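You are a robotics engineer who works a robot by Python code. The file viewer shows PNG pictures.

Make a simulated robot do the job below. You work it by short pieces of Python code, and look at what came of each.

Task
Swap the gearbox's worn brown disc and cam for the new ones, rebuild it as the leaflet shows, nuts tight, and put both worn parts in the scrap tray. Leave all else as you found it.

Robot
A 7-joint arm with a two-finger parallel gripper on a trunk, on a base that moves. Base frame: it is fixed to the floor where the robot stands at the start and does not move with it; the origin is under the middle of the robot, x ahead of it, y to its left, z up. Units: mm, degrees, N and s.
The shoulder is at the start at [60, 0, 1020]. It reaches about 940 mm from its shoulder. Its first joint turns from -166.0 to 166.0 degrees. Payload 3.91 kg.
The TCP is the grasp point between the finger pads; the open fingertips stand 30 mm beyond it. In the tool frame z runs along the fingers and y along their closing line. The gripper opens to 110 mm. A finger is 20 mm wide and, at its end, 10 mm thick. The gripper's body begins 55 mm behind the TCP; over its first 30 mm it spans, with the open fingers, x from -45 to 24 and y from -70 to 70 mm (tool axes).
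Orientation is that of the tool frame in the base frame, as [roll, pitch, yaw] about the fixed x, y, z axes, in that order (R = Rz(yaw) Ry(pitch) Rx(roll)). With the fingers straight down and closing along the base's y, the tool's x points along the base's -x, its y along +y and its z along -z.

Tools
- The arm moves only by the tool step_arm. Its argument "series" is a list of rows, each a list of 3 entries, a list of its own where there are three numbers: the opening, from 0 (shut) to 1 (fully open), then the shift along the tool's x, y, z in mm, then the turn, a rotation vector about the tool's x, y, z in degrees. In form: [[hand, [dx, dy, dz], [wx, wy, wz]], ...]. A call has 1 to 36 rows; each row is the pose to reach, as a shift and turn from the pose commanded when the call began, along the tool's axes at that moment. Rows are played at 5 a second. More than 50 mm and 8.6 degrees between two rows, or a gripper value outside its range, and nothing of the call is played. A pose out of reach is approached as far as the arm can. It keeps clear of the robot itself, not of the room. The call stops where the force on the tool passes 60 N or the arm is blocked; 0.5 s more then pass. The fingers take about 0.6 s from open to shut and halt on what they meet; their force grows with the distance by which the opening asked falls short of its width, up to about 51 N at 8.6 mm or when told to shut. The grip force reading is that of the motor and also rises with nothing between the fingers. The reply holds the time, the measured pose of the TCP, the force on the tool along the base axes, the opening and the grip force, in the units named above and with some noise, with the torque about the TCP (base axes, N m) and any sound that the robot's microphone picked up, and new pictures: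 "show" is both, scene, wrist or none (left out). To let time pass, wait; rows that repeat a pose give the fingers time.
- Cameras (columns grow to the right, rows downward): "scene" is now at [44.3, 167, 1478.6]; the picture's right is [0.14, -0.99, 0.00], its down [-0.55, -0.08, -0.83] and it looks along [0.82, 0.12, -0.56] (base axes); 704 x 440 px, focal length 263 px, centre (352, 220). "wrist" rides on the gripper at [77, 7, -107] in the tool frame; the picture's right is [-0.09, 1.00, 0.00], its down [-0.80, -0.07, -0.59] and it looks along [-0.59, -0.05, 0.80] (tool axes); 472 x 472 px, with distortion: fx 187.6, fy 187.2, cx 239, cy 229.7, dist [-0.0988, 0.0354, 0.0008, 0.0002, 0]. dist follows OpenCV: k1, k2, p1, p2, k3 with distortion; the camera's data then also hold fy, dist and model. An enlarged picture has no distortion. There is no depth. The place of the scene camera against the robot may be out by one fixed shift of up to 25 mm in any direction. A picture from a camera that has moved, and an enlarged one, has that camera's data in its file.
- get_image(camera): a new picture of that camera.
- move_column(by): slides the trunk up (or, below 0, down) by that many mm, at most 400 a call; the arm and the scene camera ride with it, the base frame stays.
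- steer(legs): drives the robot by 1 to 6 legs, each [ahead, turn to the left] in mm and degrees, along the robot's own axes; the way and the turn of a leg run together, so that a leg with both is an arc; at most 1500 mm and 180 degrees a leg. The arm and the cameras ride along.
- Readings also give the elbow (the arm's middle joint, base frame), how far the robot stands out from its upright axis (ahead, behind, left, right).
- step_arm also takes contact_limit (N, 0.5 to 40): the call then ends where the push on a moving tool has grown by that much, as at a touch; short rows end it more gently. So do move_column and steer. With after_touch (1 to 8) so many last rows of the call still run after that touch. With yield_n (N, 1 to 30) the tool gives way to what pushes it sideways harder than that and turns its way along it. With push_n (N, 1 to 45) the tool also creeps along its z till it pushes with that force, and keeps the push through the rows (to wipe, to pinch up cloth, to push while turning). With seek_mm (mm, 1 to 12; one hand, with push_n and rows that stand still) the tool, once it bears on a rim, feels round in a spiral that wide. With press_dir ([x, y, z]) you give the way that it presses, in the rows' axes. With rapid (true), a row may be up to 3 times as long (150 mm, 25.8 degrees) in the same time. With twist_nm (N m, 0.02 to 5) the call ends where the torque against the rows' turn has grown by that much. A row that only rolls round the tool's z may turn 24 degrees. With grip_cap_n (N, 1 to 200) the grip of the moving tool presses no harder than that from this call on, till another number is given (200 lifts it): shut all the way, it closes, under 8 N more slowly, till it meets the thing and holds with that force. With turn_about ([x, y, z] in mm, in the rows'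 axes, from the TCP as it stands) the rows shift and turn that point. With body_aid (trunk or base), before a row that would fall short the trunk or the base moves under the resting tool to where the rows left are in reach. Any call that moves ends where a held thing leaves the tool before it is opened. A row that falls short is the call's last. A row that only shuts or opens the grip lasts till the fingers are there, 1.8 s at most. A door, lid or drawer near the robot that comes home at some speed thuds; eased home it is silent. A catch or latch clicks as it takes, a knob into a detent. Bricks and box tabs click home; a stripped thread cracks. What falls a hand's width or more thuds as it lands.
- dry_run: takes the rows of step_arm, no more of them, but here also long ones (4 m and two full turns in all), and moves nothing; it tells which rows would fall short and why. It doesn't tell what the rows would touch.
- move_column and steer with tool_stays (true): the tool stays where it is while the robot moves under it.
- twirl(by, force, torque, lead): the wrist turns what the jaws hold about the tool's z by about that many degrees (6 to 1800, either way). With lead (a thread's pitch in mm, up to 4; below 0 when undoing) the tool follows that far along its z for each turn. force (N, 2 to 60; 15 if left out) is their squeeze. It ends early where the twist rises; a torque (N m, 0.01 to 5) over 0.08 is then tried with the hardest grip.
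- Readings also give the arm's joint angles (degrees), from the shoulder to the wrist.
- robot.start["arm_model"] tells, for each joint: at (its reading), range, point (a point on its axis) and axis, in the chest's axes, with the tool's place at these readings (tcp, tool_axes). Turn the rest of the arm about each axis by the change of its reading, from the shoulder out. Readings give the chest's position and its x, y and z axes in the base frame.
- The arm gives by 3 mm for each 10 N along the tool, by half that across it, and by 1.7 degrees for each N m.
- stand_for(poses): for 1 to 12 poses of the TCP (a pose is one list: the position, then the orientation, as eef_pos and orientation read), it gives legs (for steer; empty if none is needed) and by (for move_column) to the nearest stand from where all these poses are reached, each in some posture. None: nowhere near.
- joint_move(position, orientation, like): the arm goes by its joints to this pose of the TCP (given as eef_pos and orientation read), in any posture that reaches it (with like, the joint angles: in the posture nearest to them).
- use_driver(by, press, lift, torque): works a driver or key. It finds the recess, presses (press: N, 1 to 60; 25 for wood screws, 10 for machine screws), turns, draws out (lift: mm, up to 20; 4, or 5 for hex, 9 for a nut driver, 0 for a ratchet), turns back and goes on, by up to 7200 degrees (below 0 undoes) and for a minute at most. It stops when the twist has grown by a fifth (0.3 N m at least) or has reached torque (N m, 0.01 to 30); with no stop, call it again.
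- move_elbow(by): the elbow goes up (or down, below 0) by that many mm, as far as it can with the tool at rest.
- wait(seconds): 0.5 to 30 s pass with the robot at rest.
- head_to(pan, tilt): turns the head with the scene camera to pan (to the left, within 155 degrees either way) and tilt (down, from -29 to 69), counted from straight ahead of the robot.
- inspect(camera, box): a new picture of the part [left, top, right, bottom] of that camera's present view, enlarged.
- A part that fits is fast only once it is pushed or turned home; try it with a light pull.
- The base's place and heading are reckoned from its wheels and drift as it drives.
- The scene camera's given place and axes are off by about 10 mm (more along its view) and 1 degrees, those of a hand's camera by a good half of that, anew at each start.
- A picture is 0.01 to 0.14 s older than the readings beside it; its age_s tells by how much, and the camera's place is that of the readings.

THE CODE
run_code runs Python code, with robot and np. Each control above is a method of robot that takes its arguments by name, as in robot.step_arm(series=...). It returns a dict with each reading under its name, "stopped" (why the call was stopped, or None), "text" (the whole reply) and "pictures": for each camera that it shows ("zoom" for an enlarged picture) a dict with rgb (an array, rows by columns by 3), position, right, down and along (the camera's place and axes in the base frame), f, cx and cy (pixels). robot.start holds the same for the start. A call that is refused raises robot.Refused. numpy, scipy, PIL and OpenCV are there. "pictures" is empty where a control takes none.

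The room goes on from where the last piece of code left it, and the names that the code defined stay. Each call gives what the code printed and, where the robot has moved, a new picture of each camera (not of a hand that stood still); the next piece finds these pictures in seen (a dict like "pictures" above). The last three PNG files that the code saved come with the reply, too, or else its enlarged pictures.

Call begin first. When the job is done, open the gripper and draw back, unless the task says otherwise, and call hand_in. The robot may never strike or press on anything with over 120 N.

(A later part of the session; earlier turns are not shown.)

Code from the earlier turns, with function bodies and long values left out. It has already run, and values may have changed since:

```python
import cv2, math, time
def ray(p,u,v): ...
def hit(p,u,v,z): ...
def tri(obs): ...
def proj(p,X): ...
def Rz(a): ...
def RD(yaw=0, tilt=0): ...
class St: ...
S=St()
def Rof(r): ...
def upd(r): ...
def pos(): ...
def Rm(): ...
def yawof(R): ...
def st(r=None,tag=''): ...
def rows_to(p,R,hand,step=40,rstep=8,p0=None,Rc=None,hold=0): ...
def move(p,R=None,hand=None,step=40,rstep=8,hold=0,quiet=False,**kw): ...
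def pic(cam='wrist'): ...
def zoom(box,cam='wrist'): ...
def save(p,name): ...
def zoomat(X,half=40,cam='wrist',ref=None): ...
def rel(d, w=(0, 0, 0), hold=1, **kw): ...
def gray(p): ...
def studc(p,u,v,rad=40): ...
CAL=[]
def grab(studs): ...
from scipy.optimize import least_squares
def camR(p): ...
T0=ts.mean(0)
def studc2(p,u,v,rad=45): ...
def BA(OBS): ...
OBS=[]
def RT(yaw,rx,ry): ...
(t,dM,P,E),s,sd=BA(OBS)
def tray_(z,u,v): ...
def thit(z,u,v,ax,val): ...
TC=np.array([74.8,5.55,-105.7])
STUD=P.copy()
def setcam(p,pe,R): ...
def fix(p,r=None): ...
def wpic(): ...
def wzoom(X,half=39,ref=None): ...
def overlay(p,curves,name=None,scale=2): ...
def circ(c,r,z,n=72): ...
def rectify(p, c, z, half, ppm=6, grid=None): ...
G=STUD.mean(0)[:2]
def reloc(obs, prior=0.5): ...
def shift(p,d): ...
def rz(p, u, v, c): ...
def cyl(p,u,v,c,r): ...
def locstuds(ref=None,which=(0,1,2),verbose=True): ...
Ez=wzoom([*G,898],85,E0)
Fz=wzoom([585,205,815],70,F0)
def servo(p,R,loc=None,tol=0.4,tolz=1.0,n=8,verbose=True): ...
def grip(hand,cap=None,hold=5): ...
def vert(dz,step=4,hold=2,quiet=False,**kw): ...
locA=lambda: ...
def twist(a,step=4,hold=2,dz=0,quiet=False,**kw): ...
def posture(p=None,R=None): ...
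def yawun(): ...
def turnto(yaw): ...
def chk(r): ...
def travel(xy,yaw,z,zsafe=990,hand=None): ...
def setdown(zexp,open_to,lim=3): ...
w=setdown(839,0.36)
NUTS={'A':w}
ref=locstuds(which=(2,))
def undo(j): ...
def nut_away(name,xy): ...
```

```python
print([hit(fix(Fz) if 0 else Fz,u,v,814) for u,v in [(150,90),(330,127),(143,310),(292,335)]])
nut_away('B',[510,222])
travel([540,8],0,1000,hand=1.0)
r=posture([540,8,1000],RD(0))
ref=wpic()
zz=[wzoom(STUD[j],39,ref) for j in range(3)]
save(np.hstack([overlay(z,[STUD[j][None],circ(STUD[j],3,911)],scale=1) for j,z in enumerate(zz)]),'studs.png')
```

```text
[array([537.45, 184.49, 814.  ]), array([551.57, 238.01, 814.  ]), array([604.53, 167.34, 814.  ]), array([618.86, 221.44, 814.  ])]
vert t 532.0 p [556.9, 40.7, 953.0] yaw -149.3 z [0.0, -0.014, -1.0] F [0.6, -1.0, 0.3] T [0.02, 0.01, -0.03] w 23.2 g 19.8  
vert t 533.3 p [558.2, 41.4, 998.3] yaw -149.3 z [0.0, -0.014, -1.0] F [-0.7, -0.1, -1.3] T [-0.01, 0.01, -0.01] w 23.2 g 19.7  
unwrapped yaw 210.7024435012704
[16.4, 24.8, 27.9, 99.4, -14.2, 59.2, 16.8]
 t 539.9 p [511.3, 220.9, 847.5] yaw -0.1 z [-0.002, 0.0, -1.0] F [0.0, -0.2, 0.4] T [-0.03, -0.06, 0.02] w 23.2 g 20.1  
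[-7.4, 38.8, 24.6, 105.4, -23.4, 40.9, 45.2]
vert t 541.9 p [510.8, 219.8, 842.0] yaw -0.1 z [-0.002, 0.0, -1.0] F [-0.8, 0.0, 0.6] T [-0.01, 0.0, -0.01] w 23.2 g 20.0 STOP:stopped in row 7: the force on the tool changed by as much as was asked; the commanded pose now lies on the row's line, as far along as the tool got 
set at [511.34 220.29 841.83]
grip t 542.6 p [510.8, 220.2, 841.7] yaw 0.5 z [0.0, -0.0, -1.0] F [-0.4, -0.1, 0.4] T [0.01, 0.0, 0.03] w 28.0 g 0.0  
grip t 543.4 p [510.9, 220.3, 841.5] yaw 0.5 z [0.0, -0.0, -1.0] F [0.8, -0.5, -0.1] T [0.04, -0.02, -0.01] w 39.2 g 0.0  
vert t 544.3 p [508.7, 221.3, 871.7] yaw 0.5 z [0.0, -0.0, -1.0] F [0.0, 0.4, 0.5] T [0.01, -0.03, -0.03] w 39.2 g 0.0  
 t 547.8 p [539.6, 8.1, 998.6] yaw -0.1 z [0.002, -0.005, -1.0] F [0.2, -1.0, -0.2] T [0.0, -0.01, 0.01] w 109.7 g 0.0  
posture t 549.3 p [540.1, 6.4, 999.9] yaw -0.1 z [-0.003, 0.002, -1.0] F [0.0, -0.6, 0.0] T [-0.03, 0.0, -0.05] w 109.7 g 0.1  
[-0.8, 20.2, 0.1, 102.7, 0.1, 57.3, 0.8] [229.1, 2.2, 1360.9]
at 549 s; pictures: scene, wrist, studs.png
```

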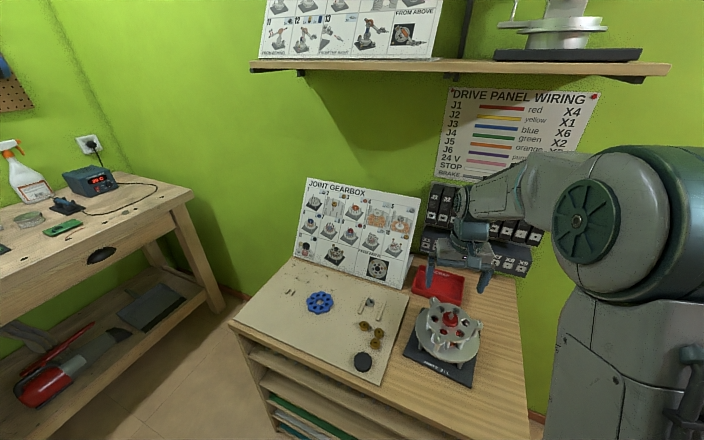

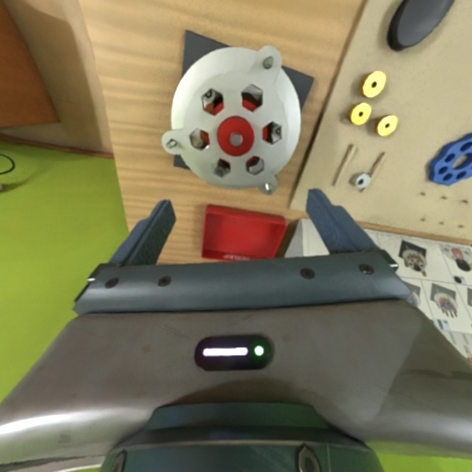

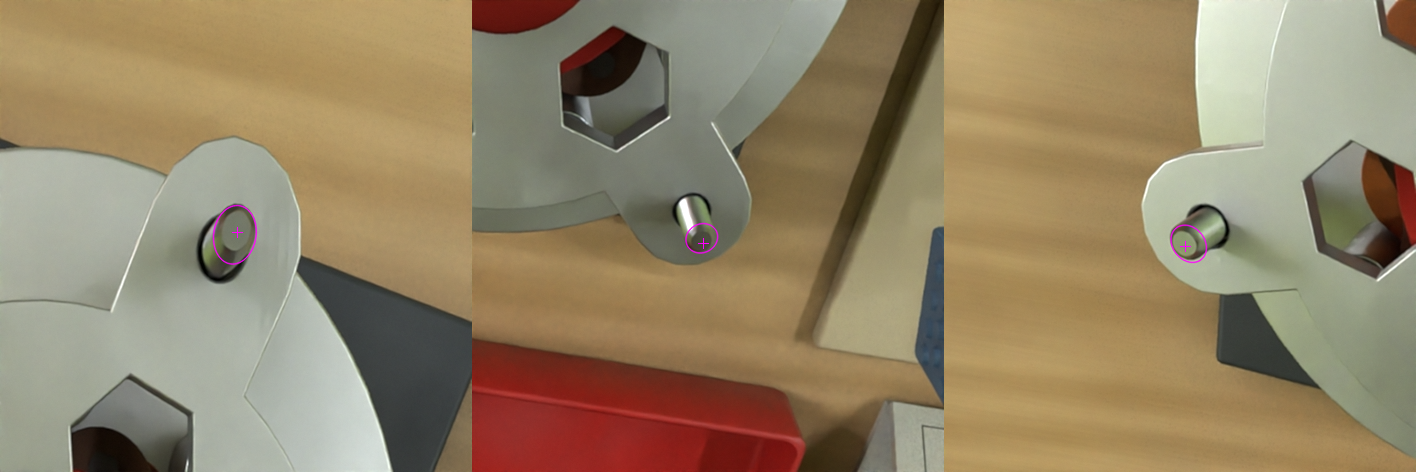

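```python
from scipy.ndimage import map_coordinates, gaussian_filter
def edges(p,X,Tn,rng=5,sig=1.0,mode='color',pol=0):
    # X: 3D pts, Tn: 3D outward normals (in plane). returns uv, n, offset, strength
    uv=proj(p,X); up=np.cross(np.array([0,0,1.]),Tn); t=proj(p,X+0.2*up)-uv; t/=np.linalg.norm(t,axis=1)[:,None]
    n=np.c_[t[:,1],-t[:,0]]; sgn=np.sign(((proj(p,X+0.2*Tn)-uv)*n).sum(1)); n*=sgn[:,None]
    im=gaussian_filter(np.asarray(p['rgb'],float),(sig,sig,0))
    s=np.arange(-rng-1,rng+1.01,0.25)
    pts=uv[:,None,:]+s[None,:,None]*n[:,None,:]
    prof=np.stack([map_coordinates(im[...,c],[pts[...,1],pts[...,0]],order=1,mode='nearest') for c in range(3)],-1)
    dp=(prof[:,4:]-prof[:,:-4]); sm=s[2:-2]
    g=np.linalg.norm(dp,axis=2) if pol==0 else np.maximum(0,pol*dp.sum(2)/np.sqrt(3))
    k=g.argmax(1); off=np.zeros(len(X)); 
    for i,kk in enumerate(k):
        a,b=max(0,kk-5),min(len(sm),kk+6); w=np.maximum(0,g[i,a:b]-0.6*g[i,kk]); off[i]=(w*sm[a:b]).sum()/max(w.sum(),1e-9)
    H,W=im.shape[:2]
    ok=(uv[:,0]>rng+2)&(uv[:,0]<W-rng-2)&(uv[:,1]>rng+2)&(uv[:,1]<H-rng-2)&(k>1)&(k<len(sm)-2)
    return uv+off[:,None]*n,n,g.max(1)*ok
def fitmodel(ps,model,x0,rngs=(8,4,2.5),thr=8,prior=None,pol=0,maskf=None):
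    # model(x,p)-> X,Tn ; ps list of pictures
    x=np.array(x0,float); x0=x.copy()
    for rng in rngs:
        D=[]
        for p in ps:
            X,Tn=model(x,p); e,n,g=edges(p,X,Tn,rng,pol=pol); m=g>thr
            if maskf is not None: m&=maskf(p,X)
            D.append((p,e,n,m))
        def res(y):
            o=[((proj(p,model(y,p)[0])-e)*n).sum(1)[m] for p,e,n,m in D]
            if prior is not None: o.append((y-x0)/np.array(prior)*0.5)
            return np.concatenate(o)
        s=least_squares(res,x,loss='cauchy',f_scale=max(0.4,rng/6)); x=s.x
    r=res(x); return x,dict(n=len(r),inl=int((np.abs(r)<0.7).sum()),med=round(float(np.median(np.abs(r))),2))
def cmodel(c,r,z,n=180,a0=0,a1=360):
    a=np.radians(np.linspace(a0,a1,n,endpoint=False)); N=np.c_[np.cos(a),np.sin(a),0*a]
    return np.array([c[0],c[1],z])+r*N,N
def toolmask(p,X,w=None):
    # not hidden by fingers or hand
    w=S.last['width'] if w is None else w
    Q=(X-p['pe'])@p['R']; ok=np.ones(len(X),bool)
    for zt in np.arange(-56,33,3.):
        s=(zt-TC[2])/(Q[:,2]-TC[2]); q=TC+(Q-TC)*s[:,None]
        ok&=~((s<1)&(np.abs(q[:,0])<13)&(np.abs(q[:,1])>w/2-3)&(np.abs(q[:,1])<w/2+17))
    s=(-55-TC[2])/(Q[:,2]-TC[2]); q=TC+(Q-TC)*s[:,None]
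    return ok&(q[:,0]>24)
for nm,p in (('Ez',Ez),):
    x,info=fitmodel([p],lambda x,p:cmodel(x[:2],x[2],857.4),[*G,77.5]); print(nm,x,info,G)
refs=[]
for i,(r,ref_,out) in enumerate(CAL):
    R=Rof(r); pe=0.5*(np.array(r['eef_pos'])+np.array(ref_['position'])-R@T0)+E[i,:3]
    q=setcam(ref_,pe,R); q=shift(q,reloc([(setcam(z,pe,R),u,v,STUD[j]) for ii,j,z,u,v in OBS if ii==i])); refs.append(q)
def plate_model(x,p):
    X,N=cmodel(x[:2],x[2],x[3]); return X,N
def farmask(p,X):
    N=X[:,:2]-G; return (((X[:,:2]-p['position'][:2])*N).sum(1)>0)&toolmask(p,X,110)
x,info=fitmodel(refs,plate_model,[*G,77.5,857.4],rngs=(2,1.5,1.5),maskf=farmask); print(x,info)
ref=wpic(); z=wzoom([*G,857],80,ref)
overlay(z,[circ(G,77.5,857.4)],'ov.png')
x,info=fitmodel([z],lambda x,p:cmodel(G-x[:2],77.5,857.4-x[2]),[0,0,0],maskf=toolmask);print(x,info)
```

```text
Ez [499.72   8.01  77.65] {'n': 129, 'inl': 125, 'med': 0.16} [499.94   8.03]
[499.72   7.84  78.17 855.95] {'n': 3234, 'inl': 2713, 'med': 0.3}
[0.51 0.18 0.13] {'n': 135, 'inl': 131, 'med': 0.17}
at 549 s; pictures: ov.png
```

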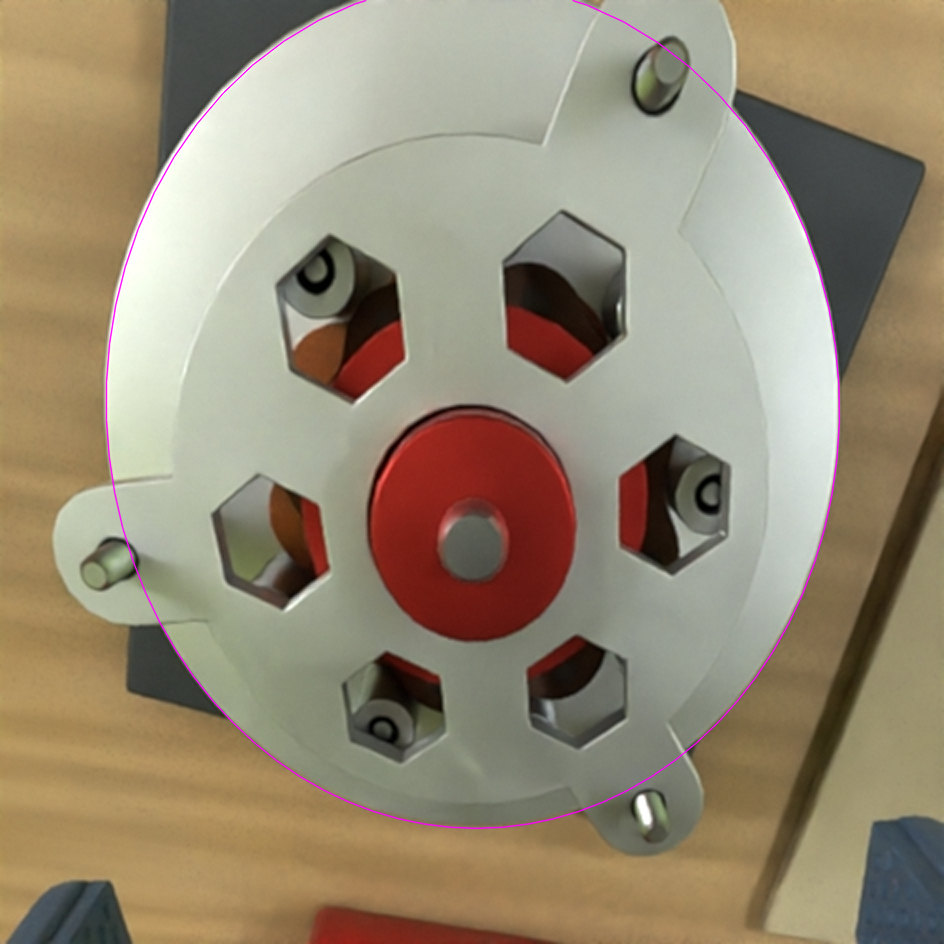

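```python
PC=np.array([499.78,7.95]); PR=78.0; PZ=856.5
def locplate(verbose=False,half=None,ret=False):
    ref=wpic()
    X,N=cmodel(PC,PR,PZ); uv=proj(ref,X); lo=uv.min(0); hi=uv.max(0); hi[1]=min(hi[1],268); c=(lo+hi)/2
    h=min(236,max(hi-lo)/2*1.12+4); c=np.clip(c,h,472-h)
    z=setcam(zoom([c[0]-h,c[1]-h,c[0]+h,c[1]+h]),ref['pe'],ref['R'])
    def mk(p,X):
        Nn=X[:,:2]-PC; Nn/=np.linalg.norm(Nn,axis=1)[:,None]
        return (((X[:,:2]-p['position'][:2])*Nn).sum(1)>-3)&toolmask(p,X)
    x,info=fitmodel([z],lambda x,p:cmodel(PC-x[:2],PR,PZ-x[2],240),[0,0,0],maskf=mk,prior=[1,1,1],rngs=(7,3.5,2))
    if verbose: print('plate',x,info,'pe',ref['pe']+x)
    S.pz=shift(z,x); S.pinfo=info
    return shift(ref,x)
def hexmodel(c,rot,z,rr=37.3,af=20.0,n=8):
    X=[];N=[]
    for k in range(6):
        a=math.radians(rot+30+60*k); h=np.array([c[0]+rr*math.cos(a),c[1]+rr*math.sin(a),z])
        for m in range(6):
            b=math.radians(rot+30+60*m); nn=np.array([math.cos(b),math.sin(b),0]); tt=np.array([-nn[1],nn[0],0])
            for s in np.linspace(-4,4,n): X.append(h+nn*af/2+tt*s); N.append(nn)
    return np.array(X),np.array(N)
move([520,0,985],RD(-30),hold=2)
ref=locplate(True); z=wzoom([*G,898],75,ref)
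x,info=fitmodel([z],lambda x,p:hexmodel(x[:2],x[2],x[3],x[4],x[5]),[*G,0,898,37.3,20],rngs=(4,2.5,1.5),prior=[5,5,5,0.01,5,5]); print('hex',x,info); COV=x
def covmask(p,X):
    a=np.degrees(np.arctan2(X[:,1]-G[1],X[:,0]-G[0])); return np.abs((a-30+60)%120-60)>16
x2,info=fitmodel([z],lambda x,p:cmodel(x[:2],x[2],898),[*G,54],rngs=(4,2.5,1.5),thr=2,maskf=covmask); print('rim',x2,info)
X,N=hexmodel(x[:2],x[2],x[3],x[4],x[5])
overlay(z,[circ(x2[:2],x2[2],898)]+[X[i:i+8] for i in range(0,len(X),8)],'ov.png')
```

```text
t 550.6 p [520.1, 2.6, 986.2] yaw -29.8 z [0.003, 0.002, -1.0] F [-0.1, 0.4, 0.2] T [0.02, -0.01, 0.0] w 109.7 g 0.0  
plate [-0.07 -0.7   0.27] {'n': 201, 'inl': 187, 'med': 0.18} pe [520.41   1.95 985.28]
hex [499.85   7.76   0.09 898.    37.31  19.99] {'n': 281, 'inl': 249, 'med': 0.2}
rim [500.02   7.9   54.14] {'n': 116, 'inl': 74, 'med': 0.42}
at 551 s; pictures: scene, wrist, ov.png
```

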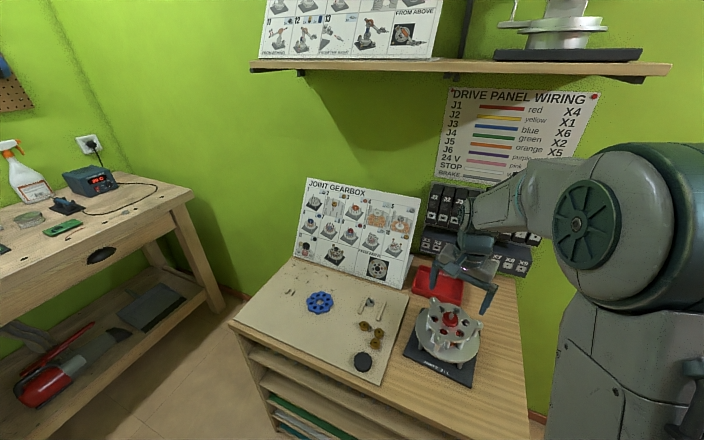

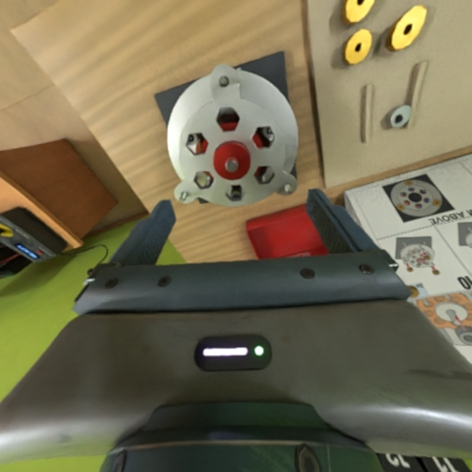

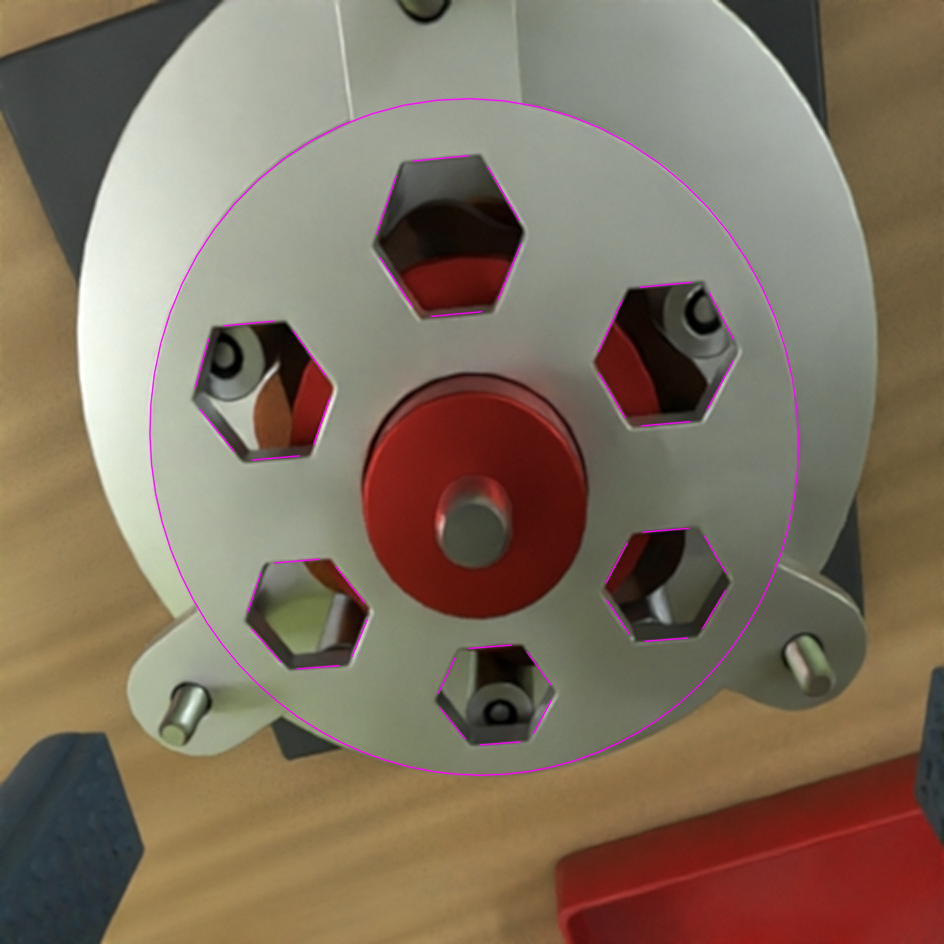

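```python
CC=np.array([499.9,7.85])
chk(move([*CC,945],RD(-30),hand=1.0,hold=2))
ref=servo([*CC,931],RD(-30),locplate,tol=0.35,n=12); print(S.pinfo)
r=vert(921.5-ref['pe'][2],step=1,contact_limit=3)
ref=locplate(True)
print((np.r_[CC,0]-ref['pe'])@ref['R'])
z=wzoom([*G,898],95,ref); zs=zoomat([*G,898],30,'scene')
```

```text
t 551.8 p [498.1, 6.4, 943.5] yaw -30.1 z [0.001, -0.002, -1.0] F [-0.7, -0.3, 0.6] T [-0.02, 0.03, 0.0] w 109.7 g 0.0  
servo 5 pe [499.93   7.67 930.61] err [-0.03  0.18  0.39] rot [-0.27 -0.07  0.  ]
{'n': 135, 'inl': 118, 'med': 0.16}
vert t 557.8 p [498.4, 7.3, 921.0] yaw -30.0 z [-0.001, 0.005, -1.0] F [0.0, 0.3, 0.7] T [-0.05, 0.0, 0.02] w 109.7 g 0.0  
plate [-0.24  0.1   0.51] {'n': 139, 'inl': 116, 'med': 0.17} pe [499.27   8.14 921.61]
[ -3.91  -3.15 921.59]
at 558 s; pictures: scene, wrist, 625_zoom.png, 626_zoom.png, 628_zoom.png
```

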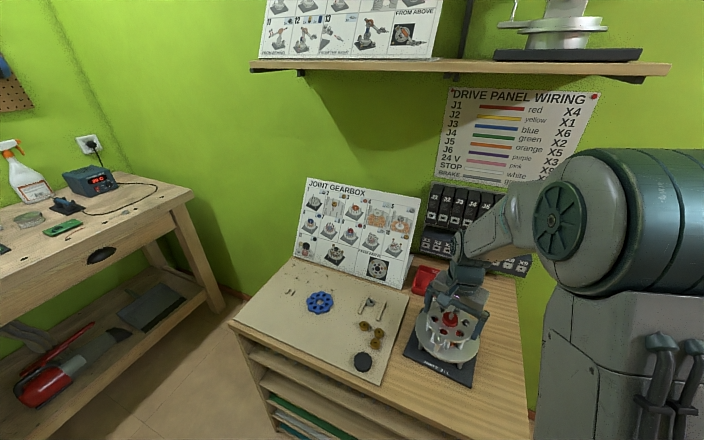

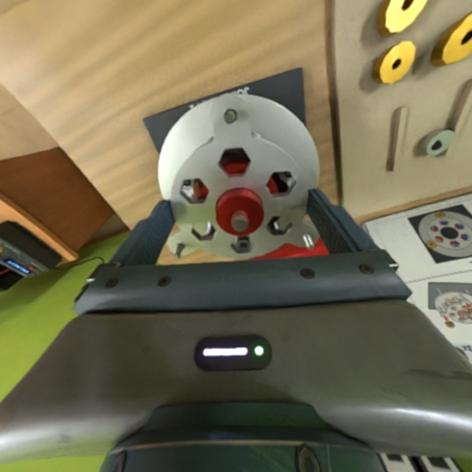

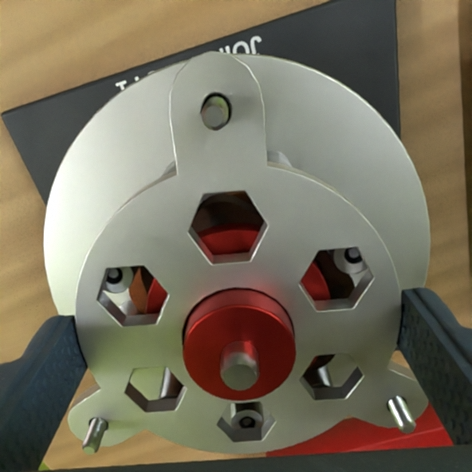

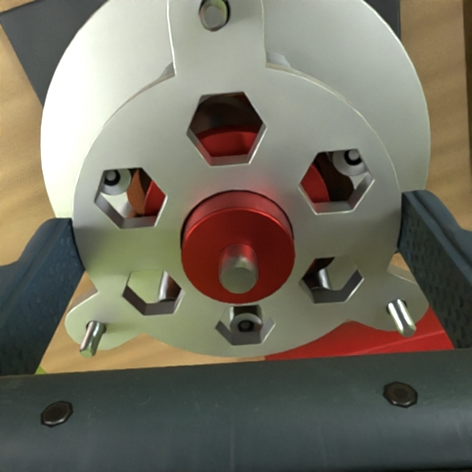

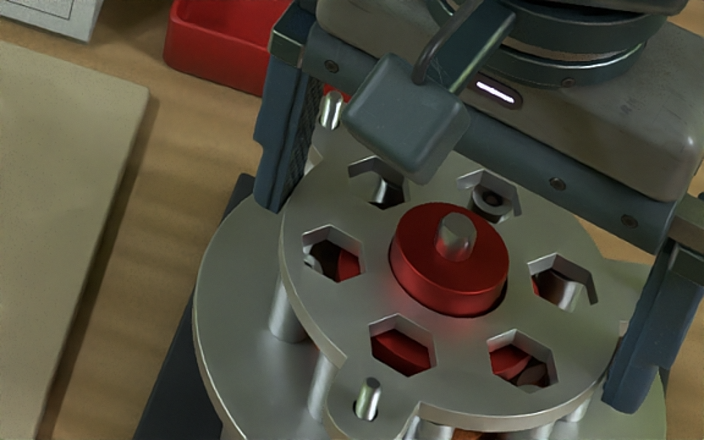

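```python
r=grip(0,30,6)
ref=locplate(True); COV_pe=ref['pe']; COV_R=ref['R']; COVz=wzoom([*G,898],95,ref)
for i in range(5):
    r=vert(5,step=1,contact_limit=10)
    if r['stopped']: break
if not r['stopped']: r=vert(25,step=5,contact_limit=10)
ref=wpic(); z=wzoom([*G,920],100,ref); zs=zoomat([*G,898],30,'scene')
```

```text
grip t 559.4 p [498.6, 7.4, 921.1] yaw -30.0 z [-0.0, 0.006, -1.0] F [-0.8, -0.3, 1.1] T [-0.13, 0.01, -0.05] w 106.9 g 29.8  
plate [-0.35 -0.02  0.57] {'n': 139, 'inl': 117, 'med': 0.19} pe [499.36   8.2  921.72]
vert t 561.0 p [497.7, 6.8, 926.2] yaw -30.0 z [-0.001, 0.005, -1.0] F [0.0, 0.5, -2.0] T [0.0, 0.01, 0.02] w 106.9 g 29.3  
vert t 562.8 p [499.4, 6.3, 931.5] yaw -30.0 z [-0.0, 0.006, -1.0] F [-0.6, 1.1, -1.8] T [0.04, 0.0, 0.0] w 106.9 g 29.7  
vert t 564.3 p [498.8, 7.5, 936.7] yaw -30.0 z [-0.001, 0.005, -1.0] F [0.1, 0.4, -1.3] T [0.04, 0.03, 0.02] w 106.9 g 29.6  
vert t 565.9 p [499.4, 7.4, 939.0] yaw -30.0 z [-0.001, 0.005, -1.0] F [-0.7, -0.4, -1.5] T [-0.01, -0.04, 0.01] w 106.9 g 29.4  
vert t 567.5 p [498.7, 8.0, 946.4] yaw -30.0 z [-0.001, 0.005, -1.0] F [-0.7, 0.5, -1.6] T [0.04, 0.0, -0.01] w 106.9 g 29.5  
vert t 569.2 p [498.6, 8.2, 972.0] yaw -30.0 z [-0.001, 0.005, -1.0] F [0.3, 0.0, -1.8] T [0.0, 0.0, 0.0] w 106.9 g 28.9
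at 569 s; pictures: scene, wrist, 633_zoom.png, 641_zoom.png, 643_zoom.png
```

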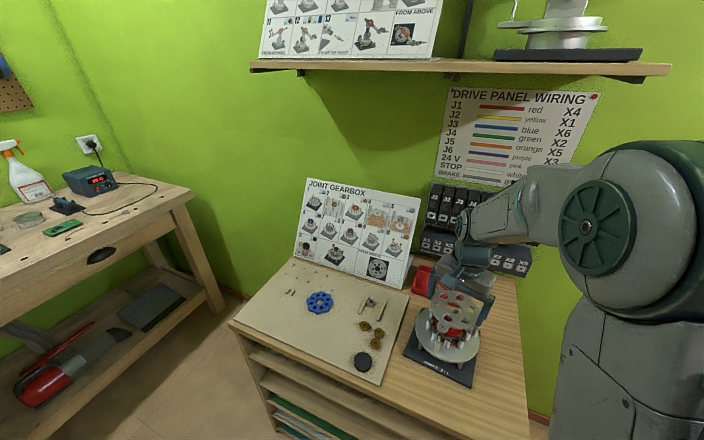

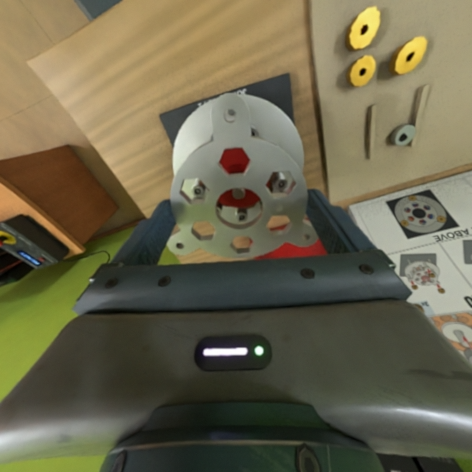

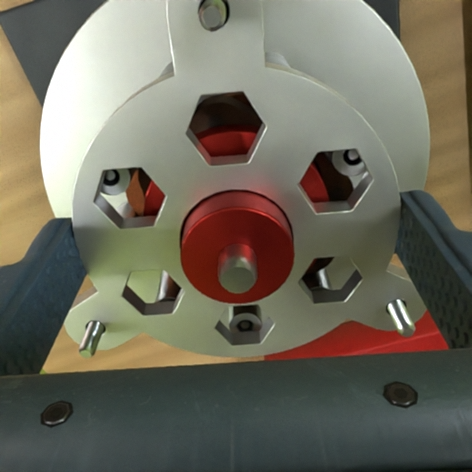

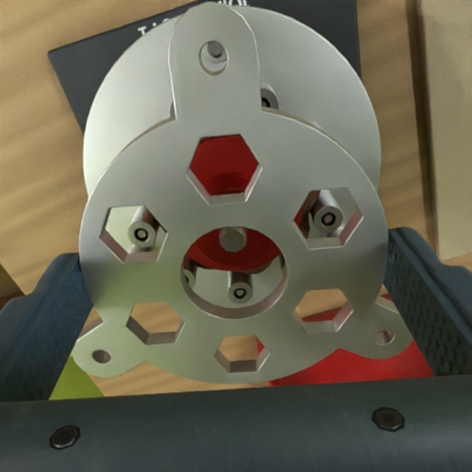

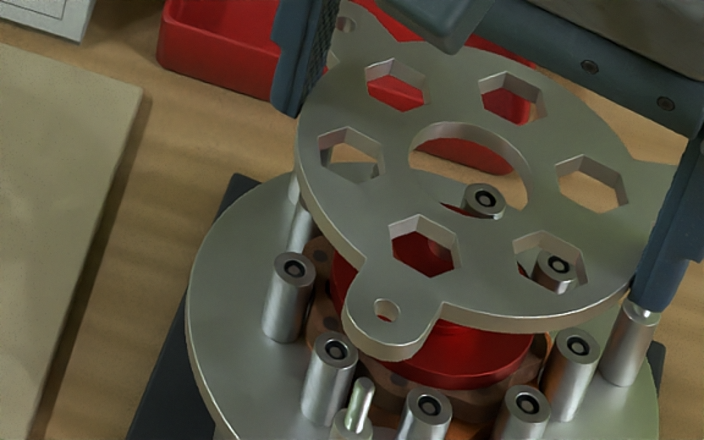

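```python
chk(move([510,460,975],RD(-30),step=30,rstep=5,hold=2))
chk(move([510,460,848],RD(-30),step=25,hold=2))
chk(move([510,460,846],RD(-30),hold=2))
r=vert(-12,step=1,contact_limit=3.5)
w=wpic(); print(w['pe']); COVset=w
r=grip(1.0,hold=4)
COVsetz=wzoom([510,460,814],95)
r=vert(12,step=1,contact_limit=4)
r=vert(40,step=15)
COVsetz2=wzoom([510,460,814],95)
travel([560,8],0,985)
ref=locplate(True); Oz=wzoom([*G,880],62,ref)
save(rectify(Oz,G,889,60,7,10),'top.png')
```

```text
t 572.9 p [510.4, 459.7, 973.7] yaw -30.2 z [-0.003, 0.002, -1.0] F [-0.2, 0.5, -0.9] T [0.01, 0.01, 0.01] w 106.9 g 29.3  
 t 574.6 p [511.8, 460.0, 848.3] yaw -30.1 z [0.0, -0.006, -1.0] F [0.5, -0.1, -1.0] T [0.01, 0.02, -0.02] w 106.9 g 29.1  
 t 575.2 p [510.2, 459.3, 846.4] yaw -29.7 z [-0.003, 0.002, -1.0] F [-0.3, -0.6, -1.3] T [-0.02, 0.01, 0.0] w 106.9 g 28.9  
vert t 577.9 p [510.4, 459.9, 837.9] yaw -29.7 z [-0.003, 0.002, -1.0] F [-0.4, -0.2, -1.9] T [0.01, -0.07, -0.01] w 106.9 g 29.5 STOP:stopped in row 11: the force on the tool changed by as much as was asked; the commanded pose now lies on the row's line, as far along as the tool got 
[510.58 459.74 837.31]
grip t 578.9 p [511.5, 459.1, 838.5] yaw -29.8 z [0.005, 0.005, -1.0] F [0.7, 0.9, 2.2] T [-0.04, 0.05, 0.01] w 109.8 g 0.0  
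vert t 581.9 p [510.1, 458.7, 850.2] yaw -29.8 z [0.005, 0.005, -1.0] F [-0.3, 0.0, -0.7] T [-0.02, 0.02, 0.0] w 109.9 g 0.1  
vert t 583.0 p [508.8, 458.5, 889.5] yaw -29.8 z [0.005, 0.005, -1.0] F [0.1, 0.2, 0.3] T [-0.01, 0.01, -0.01] w 109.9 g 0.1  
 t 588.5 p [560.4, 8.9, 983.8] yaw -0.1 z [-0.002, -0.003, -1.0] F [0.0, 0.3, 1.0] T [-0.04, 0.01, -0.01] w 109.9 g 0.1  
plate [0.31 0.16 0.13] {'n': 226, 'inl': 197, 'med': 0.16} pe [560.4    9.46 983.83]
at 589 s; pictures: scene, wrist, top.png
```

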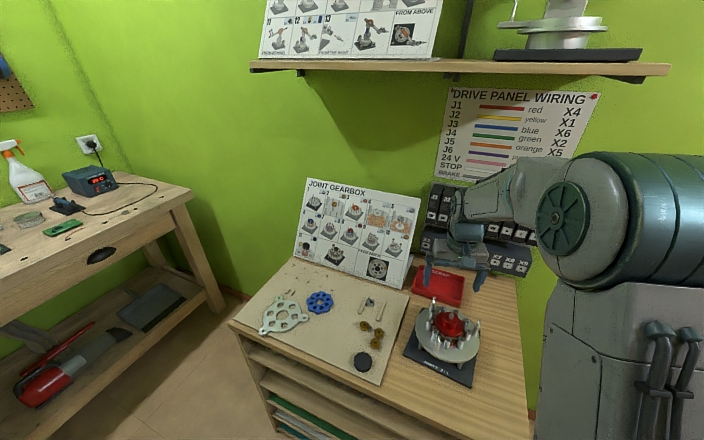

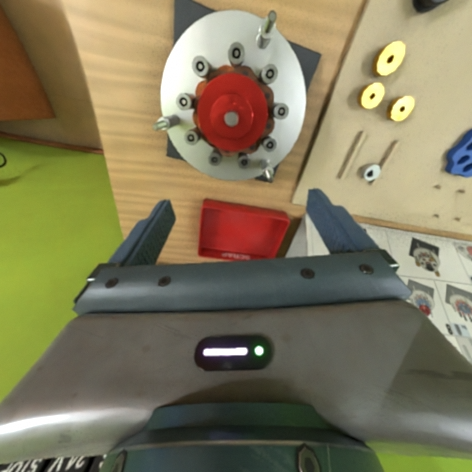

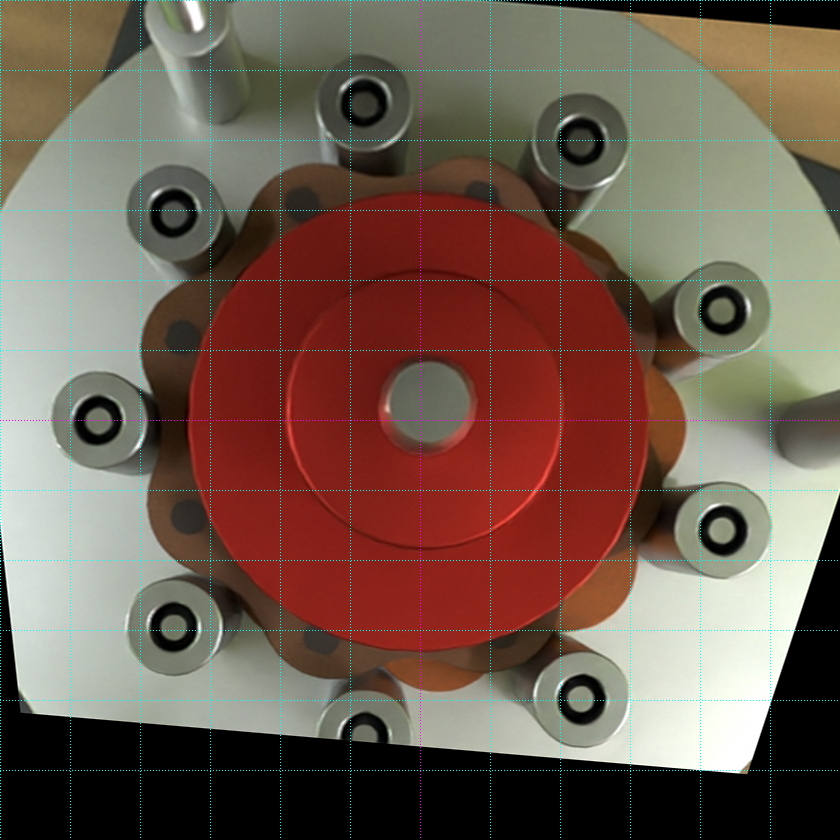

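```python
chk(move([500,130,1010],RD(-90),quiet=True))
r=chk(move([500,130,955],RT(-90,0,-45),hold=3))
D0=wpic(); Dz=wzoom([*G,875],70,D0); Dz2=wzoom([*G,885],39,D0)
x,info=fitmodel([Dz],lambda x,p:cmodel(PC-x[:2],PR,PZ-x[2],240),[0,0,0],prior=[.5,.5,.5],rngs=(3,2,2)); print(x,info)
Dz=shift(Dz,x);Dz2=shift(Dz2,x)
save(np.hstack([overlay(Dz,[circ(PC,PR,PZ)])[::-1,::-1],overlay(Dz2,[])[::-1,::-1]]),'side.png')
```

```text
t 593.5 p [501.4, 129.9, 954.5] yaw -90.1 z [0.007, -0.707, -0.707] F [-0.3, -0.3, 0.1] T [-0.03, 0.0, 0.02] w 109.9 g 0.1  
[ 0.41  1.59 -1.22] {'n': 150, 'inl': 125, 'med': 0.28}
at 594 s; pictures: scene, wrist, side.png
```

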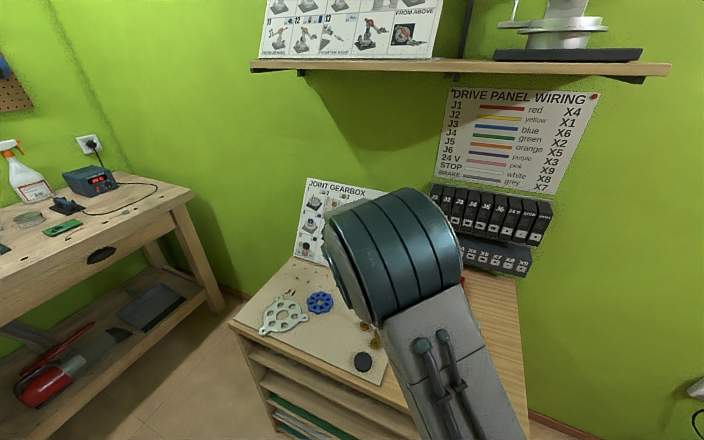

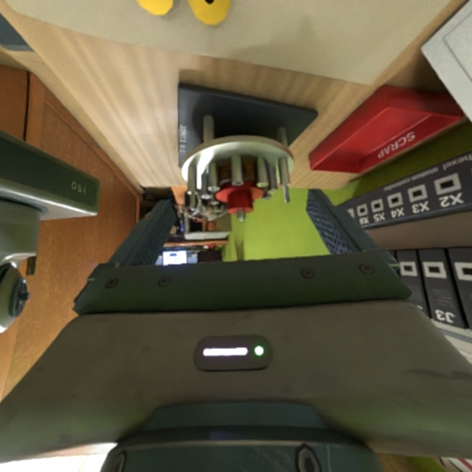

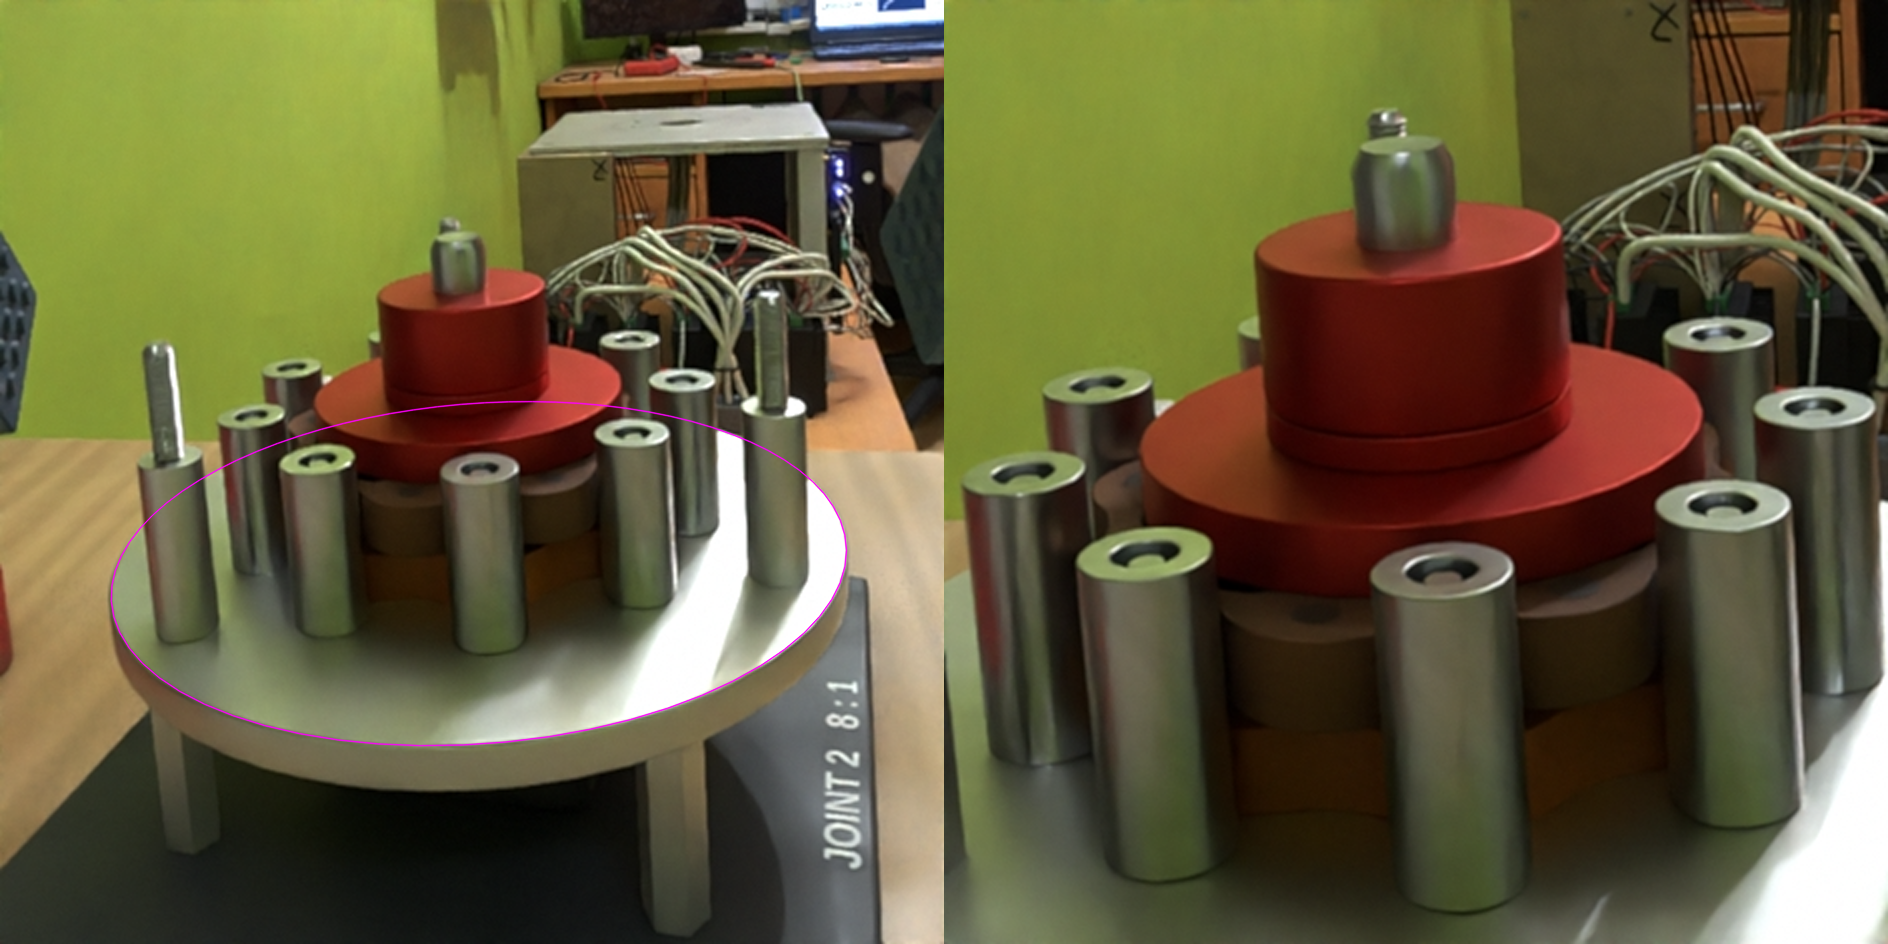

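```python
def f2(X,Y): return (943-(X-944)+0.5)/2-0.5,(943-Y+.5)/2-.5
RA=np.array([90+40*k for k in range(9)],float)
c=G+[0,46]
print('roller top',rz(Dz2,*f2(1370,573),c),rz(Dz2,*f2(1515,567),c),cyl(Dz2,*f2(1445,597),c,6.85),'bottom',cyl(Dz2,*f2(1465,912),c,6.85))
print('flange',rz(Dz2,*f2(1140,455),G),rz(Dz2,*f2(1702,412),G),cyl(Dz2,*f2(1350,525),G,32.5),cyl(Dz2,*f2(1350,595),G,32.5))
print('hub',rz(Dz2,*f2(1255,255),G),rz(Dz2,*f2(1562,222),G),'stub',rz(Dz2,*f2(1402,147),G),rz(Dz2,*f2(1354,200),G),rz(Dz2,*f2(1456,195),G))
print('brown',cyl(Dz2,*f2(1300,642),G,42.5),cyl(Dz2,*f2(1300,728),G,42.5),'orange',cyl(Dz2,*f2(1300,812),G,34))
def rollers_model(x,p):
    Xs=[];Ns=[]
    for a in RA:
        c=x[:2]+x[2]*np.array([math.cos(math.radians(a+x[3])),math.sin(math.radians(a+x[3]))])
        X,N=cmodel(c,x[4],x[5],24); Xs.append(X);Ns.append(N)
    return np.vstack(Xs),np.vstack(Ns)
x,info=fitmodel([Oz,Dz,Dz2],rollers_model,[*G,45.5,0,6.8,890],rngs=(4,2.5,1.5)); print(x,info); ROLL=x
chk(move([500,130,1010],RD(-90),quiet=True))
travel(G,0,960,hand=0.45)
ref=servo([*G,950],RD(0),locplate); print(S.pinfo)
r=vert(925.5-ref['pe'][2],step=3,contact_limit=4)
ref=servo([*G,925.5],RD(0),locplate); print(S.pinfo)
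```

```text
roller top (7.04, 888.97) (7.12, 888.49) 888.78 bottom 856.63
flange (32.84, 888.04) (33.26, 888.17) 888.28 880.57
hub (17.63, 910.02) (18.29, 911.28) stub (0.33, 921.25) (5.68, 915.42) (6.2, 915.13)
brown 879.8 870.51 orange 856.18
[499.89   7.89  46.1   -0.06   6.97 888.61] {'n': 516, 'inl': 432, 'med': 0.3}
 t 599.5 p [500.8, 8.7, 960.5] yaw -0.3 z [-0.002, -0.007, -1.0] F [0.3, -0.9, -0.8] T [-0.01, -0.03, -0.05] w 49.9 g 0.1  
servo 5 pe [499.91   8.15 950.53] err [ 0.02 -0.11 -0.53] rot [ 0.1 -0.   0.2]
{'n': 177, 'inl': 167, 'med': 0.15}
vert t 605.4 p [499.8, 7.1, 925.7] yaw -0.2 z [-0.0, -0.002, -1.0] F [-0.3, 0.2, 0.6] T [-0.02, -0.01, 0.03] w 49.9 g 0.1  
servo 1 pe [499.83   7.67 925.55] err [ 0.11  0.36 -0.05] rot [ 0.1 -0.   0.2]
{'n': 177, 'inl': 162, 'med': 0.2}
at 606 s; pictures: scene, wrist, 691_zoom.png, 694_zoom.png, 697_zoom.png
```

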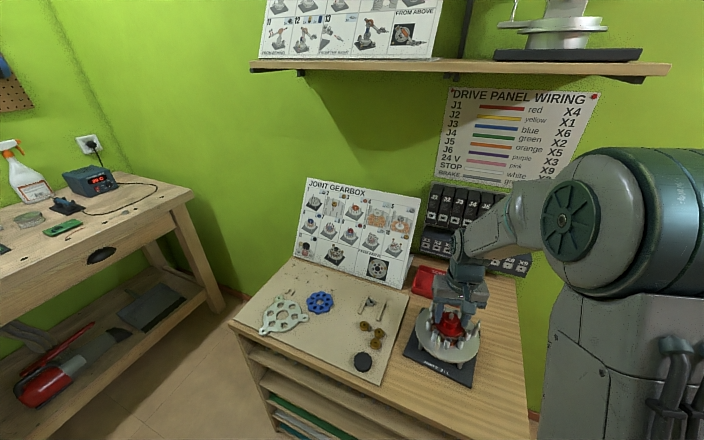

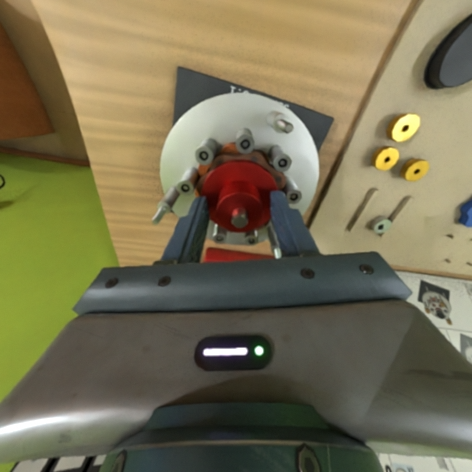

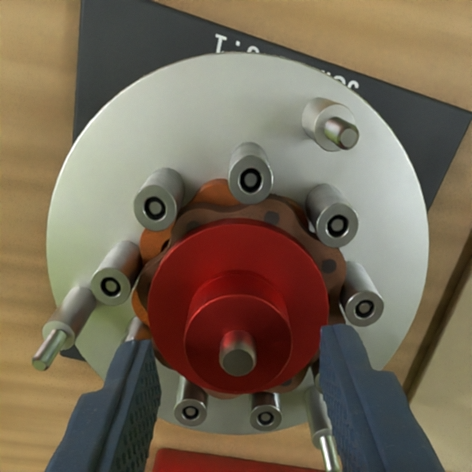

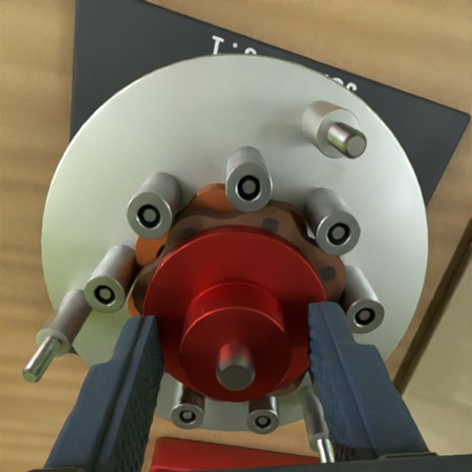

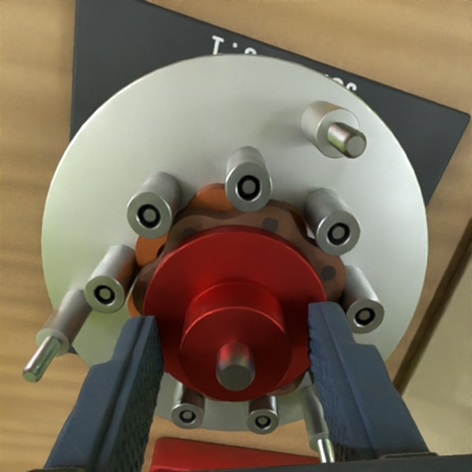

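```python
r=grip(0,30,7)
ref=locplate(True); OUT_pe=ref['pe']; OUT_R=ref['R']; OUTz=wzoom([*G,898],55,ref)
for i in range(6):
    r=vert(5,step=1,contact_limit=8)
    if r['stopped']: break
if not r['stopped']: r=vert(40,step=5,contact_limit=8)
ref=locplate(True); z=wzoom([*G,900],70,ref); zs=zoomat([*G,915],30,'scene')
```

```text
grip t 608.5 p [499.9, 7.5, 925.9] yaw 0.4 z [0.0, -0.003, -1.0] F [-1.1, -0.7, 0.4] T [-0.04, -0.01, 0.03] w 34.6 g 29.1  
plate [-0.58 -0.8  -0.22] {'n': 182, 'inl': 172, 'med': 0.14} pe [499.88   8.19 925.65]
vert t 610.1 p [498.3, 8.3, 930.2] yaw 0.4 z [0.0, -0.002, -1.0] F [0.1, 0.5, -2.4] T [0.0, -0.02, 0.02] w 34.6 g 29.5  
vert t 611.7 p [500.0, 7.8, 934.8] yaw 0.4 z [0.0, -0.002, -1.0] F [0.7, -0.3, -0.7] T [0.03, 0.0, -0.02] w 34.6 g 28.9  
vert t 613.3 p [499.6, 6.8, 940.9] yaw 0.4 z [-0.002, -0.002, -1.0] F [0.1, -0.3, -1.4] T [0.0, -0.04, -0.02] w 34.6 g 29.4  
vert t 614.9 p [500.0, 8.3, 944.1] yaw 0.4 z [0.0, -0.002, -1.0] F [-0.9, 0.4, -1.9] T [0.02, -0.01, 0.0] w 34.6 g 29.6  
vert t 616.5 p [500.1, 7.3, 950.1] yaw 0.4 z [0.0, -0.002, -1.0] F [0.1, -0.2, -1.7] T [0.03, -0.01, -0.01] w 34.6 g 29.7  
vert t 618.1 p [500.2, 9.1, 955.0] yaw 0.4 z [0.0, -0.002, -1.0] F [0.1, 0.3, -0.8] T [-0.01, -0.03, -0.02] w 34.6 g 29.2  
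vert t 620.3 p [499.4, 7.3, 997.4] yaw 0.4 z [0.0, -0.002, -1.0] F [-0.1, 0.9, -2.2] T [0.0, 0.0, 0.02] w 34.6 g 30.0  
plate [ 0.09 -0.19 -0.66] {'n': 158, 'inl': 153, 'med': 0.14} pe [500.2    7.55 996.  ]
at 620 s; pictures: scene, wrist, 711_zoom.png, 712_zoom.png, 714_zoom.png
```

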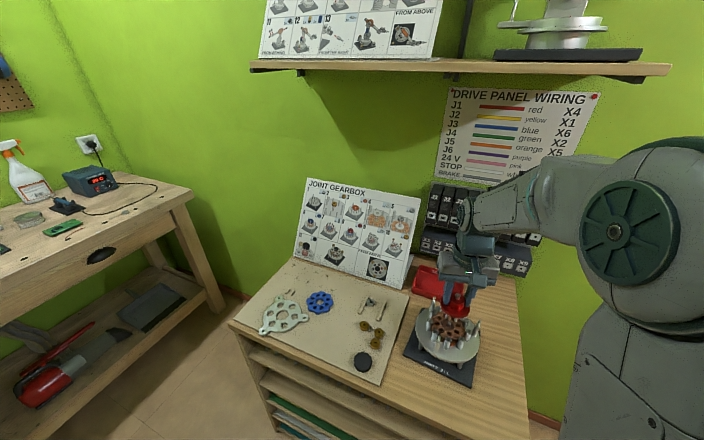

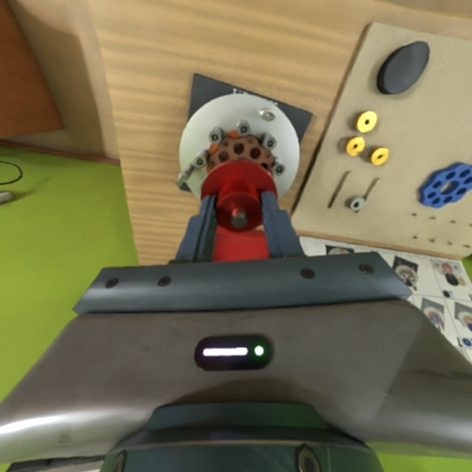

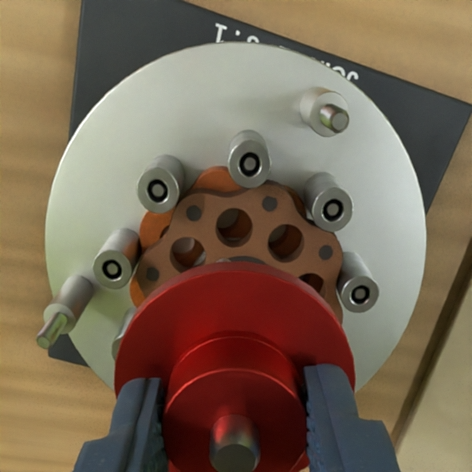

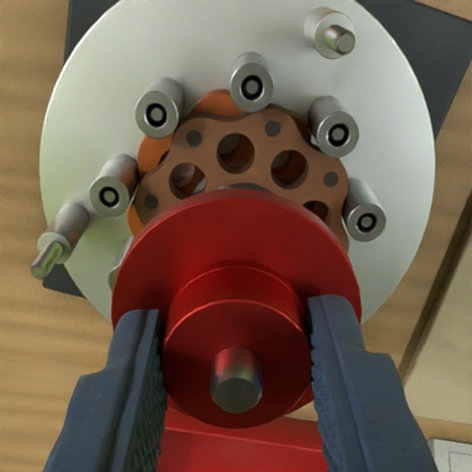

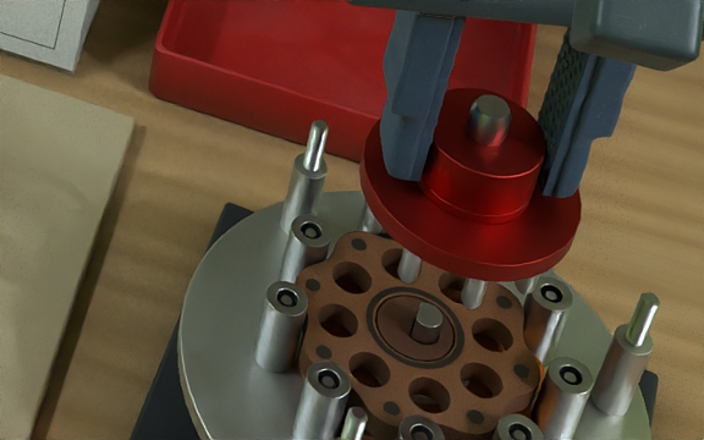

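```python
chk(move([470,60,1100],RD(0),hold=0,quiet=True))
r=chk(move([470,60,1270],RD(0),hold=3))
print(r['joint angles'],r['elbow'])
w=wpic()
OUTs=zoomat(w['pe']+[0,0,-45],22,'scene'); OUTs_pe=w['pe']; OUTs_R=w['R']
```

```text
t 623.2 p [470.2, 58.4, 1269.9] yaw -0.2 z [0.009, -0.0, -1.0] F [0.6, -0.3, -2.7] T [0.01, 0.01, -0.02] w 34.6 g 29.2  
[-7.4, 4.9, 0.7, 78.1, -0.1, 96.5, 8.3] [126.0, 10.4, 1395.5]
at 623 s; pictures: scene, wrist, 720_zoom.png
```

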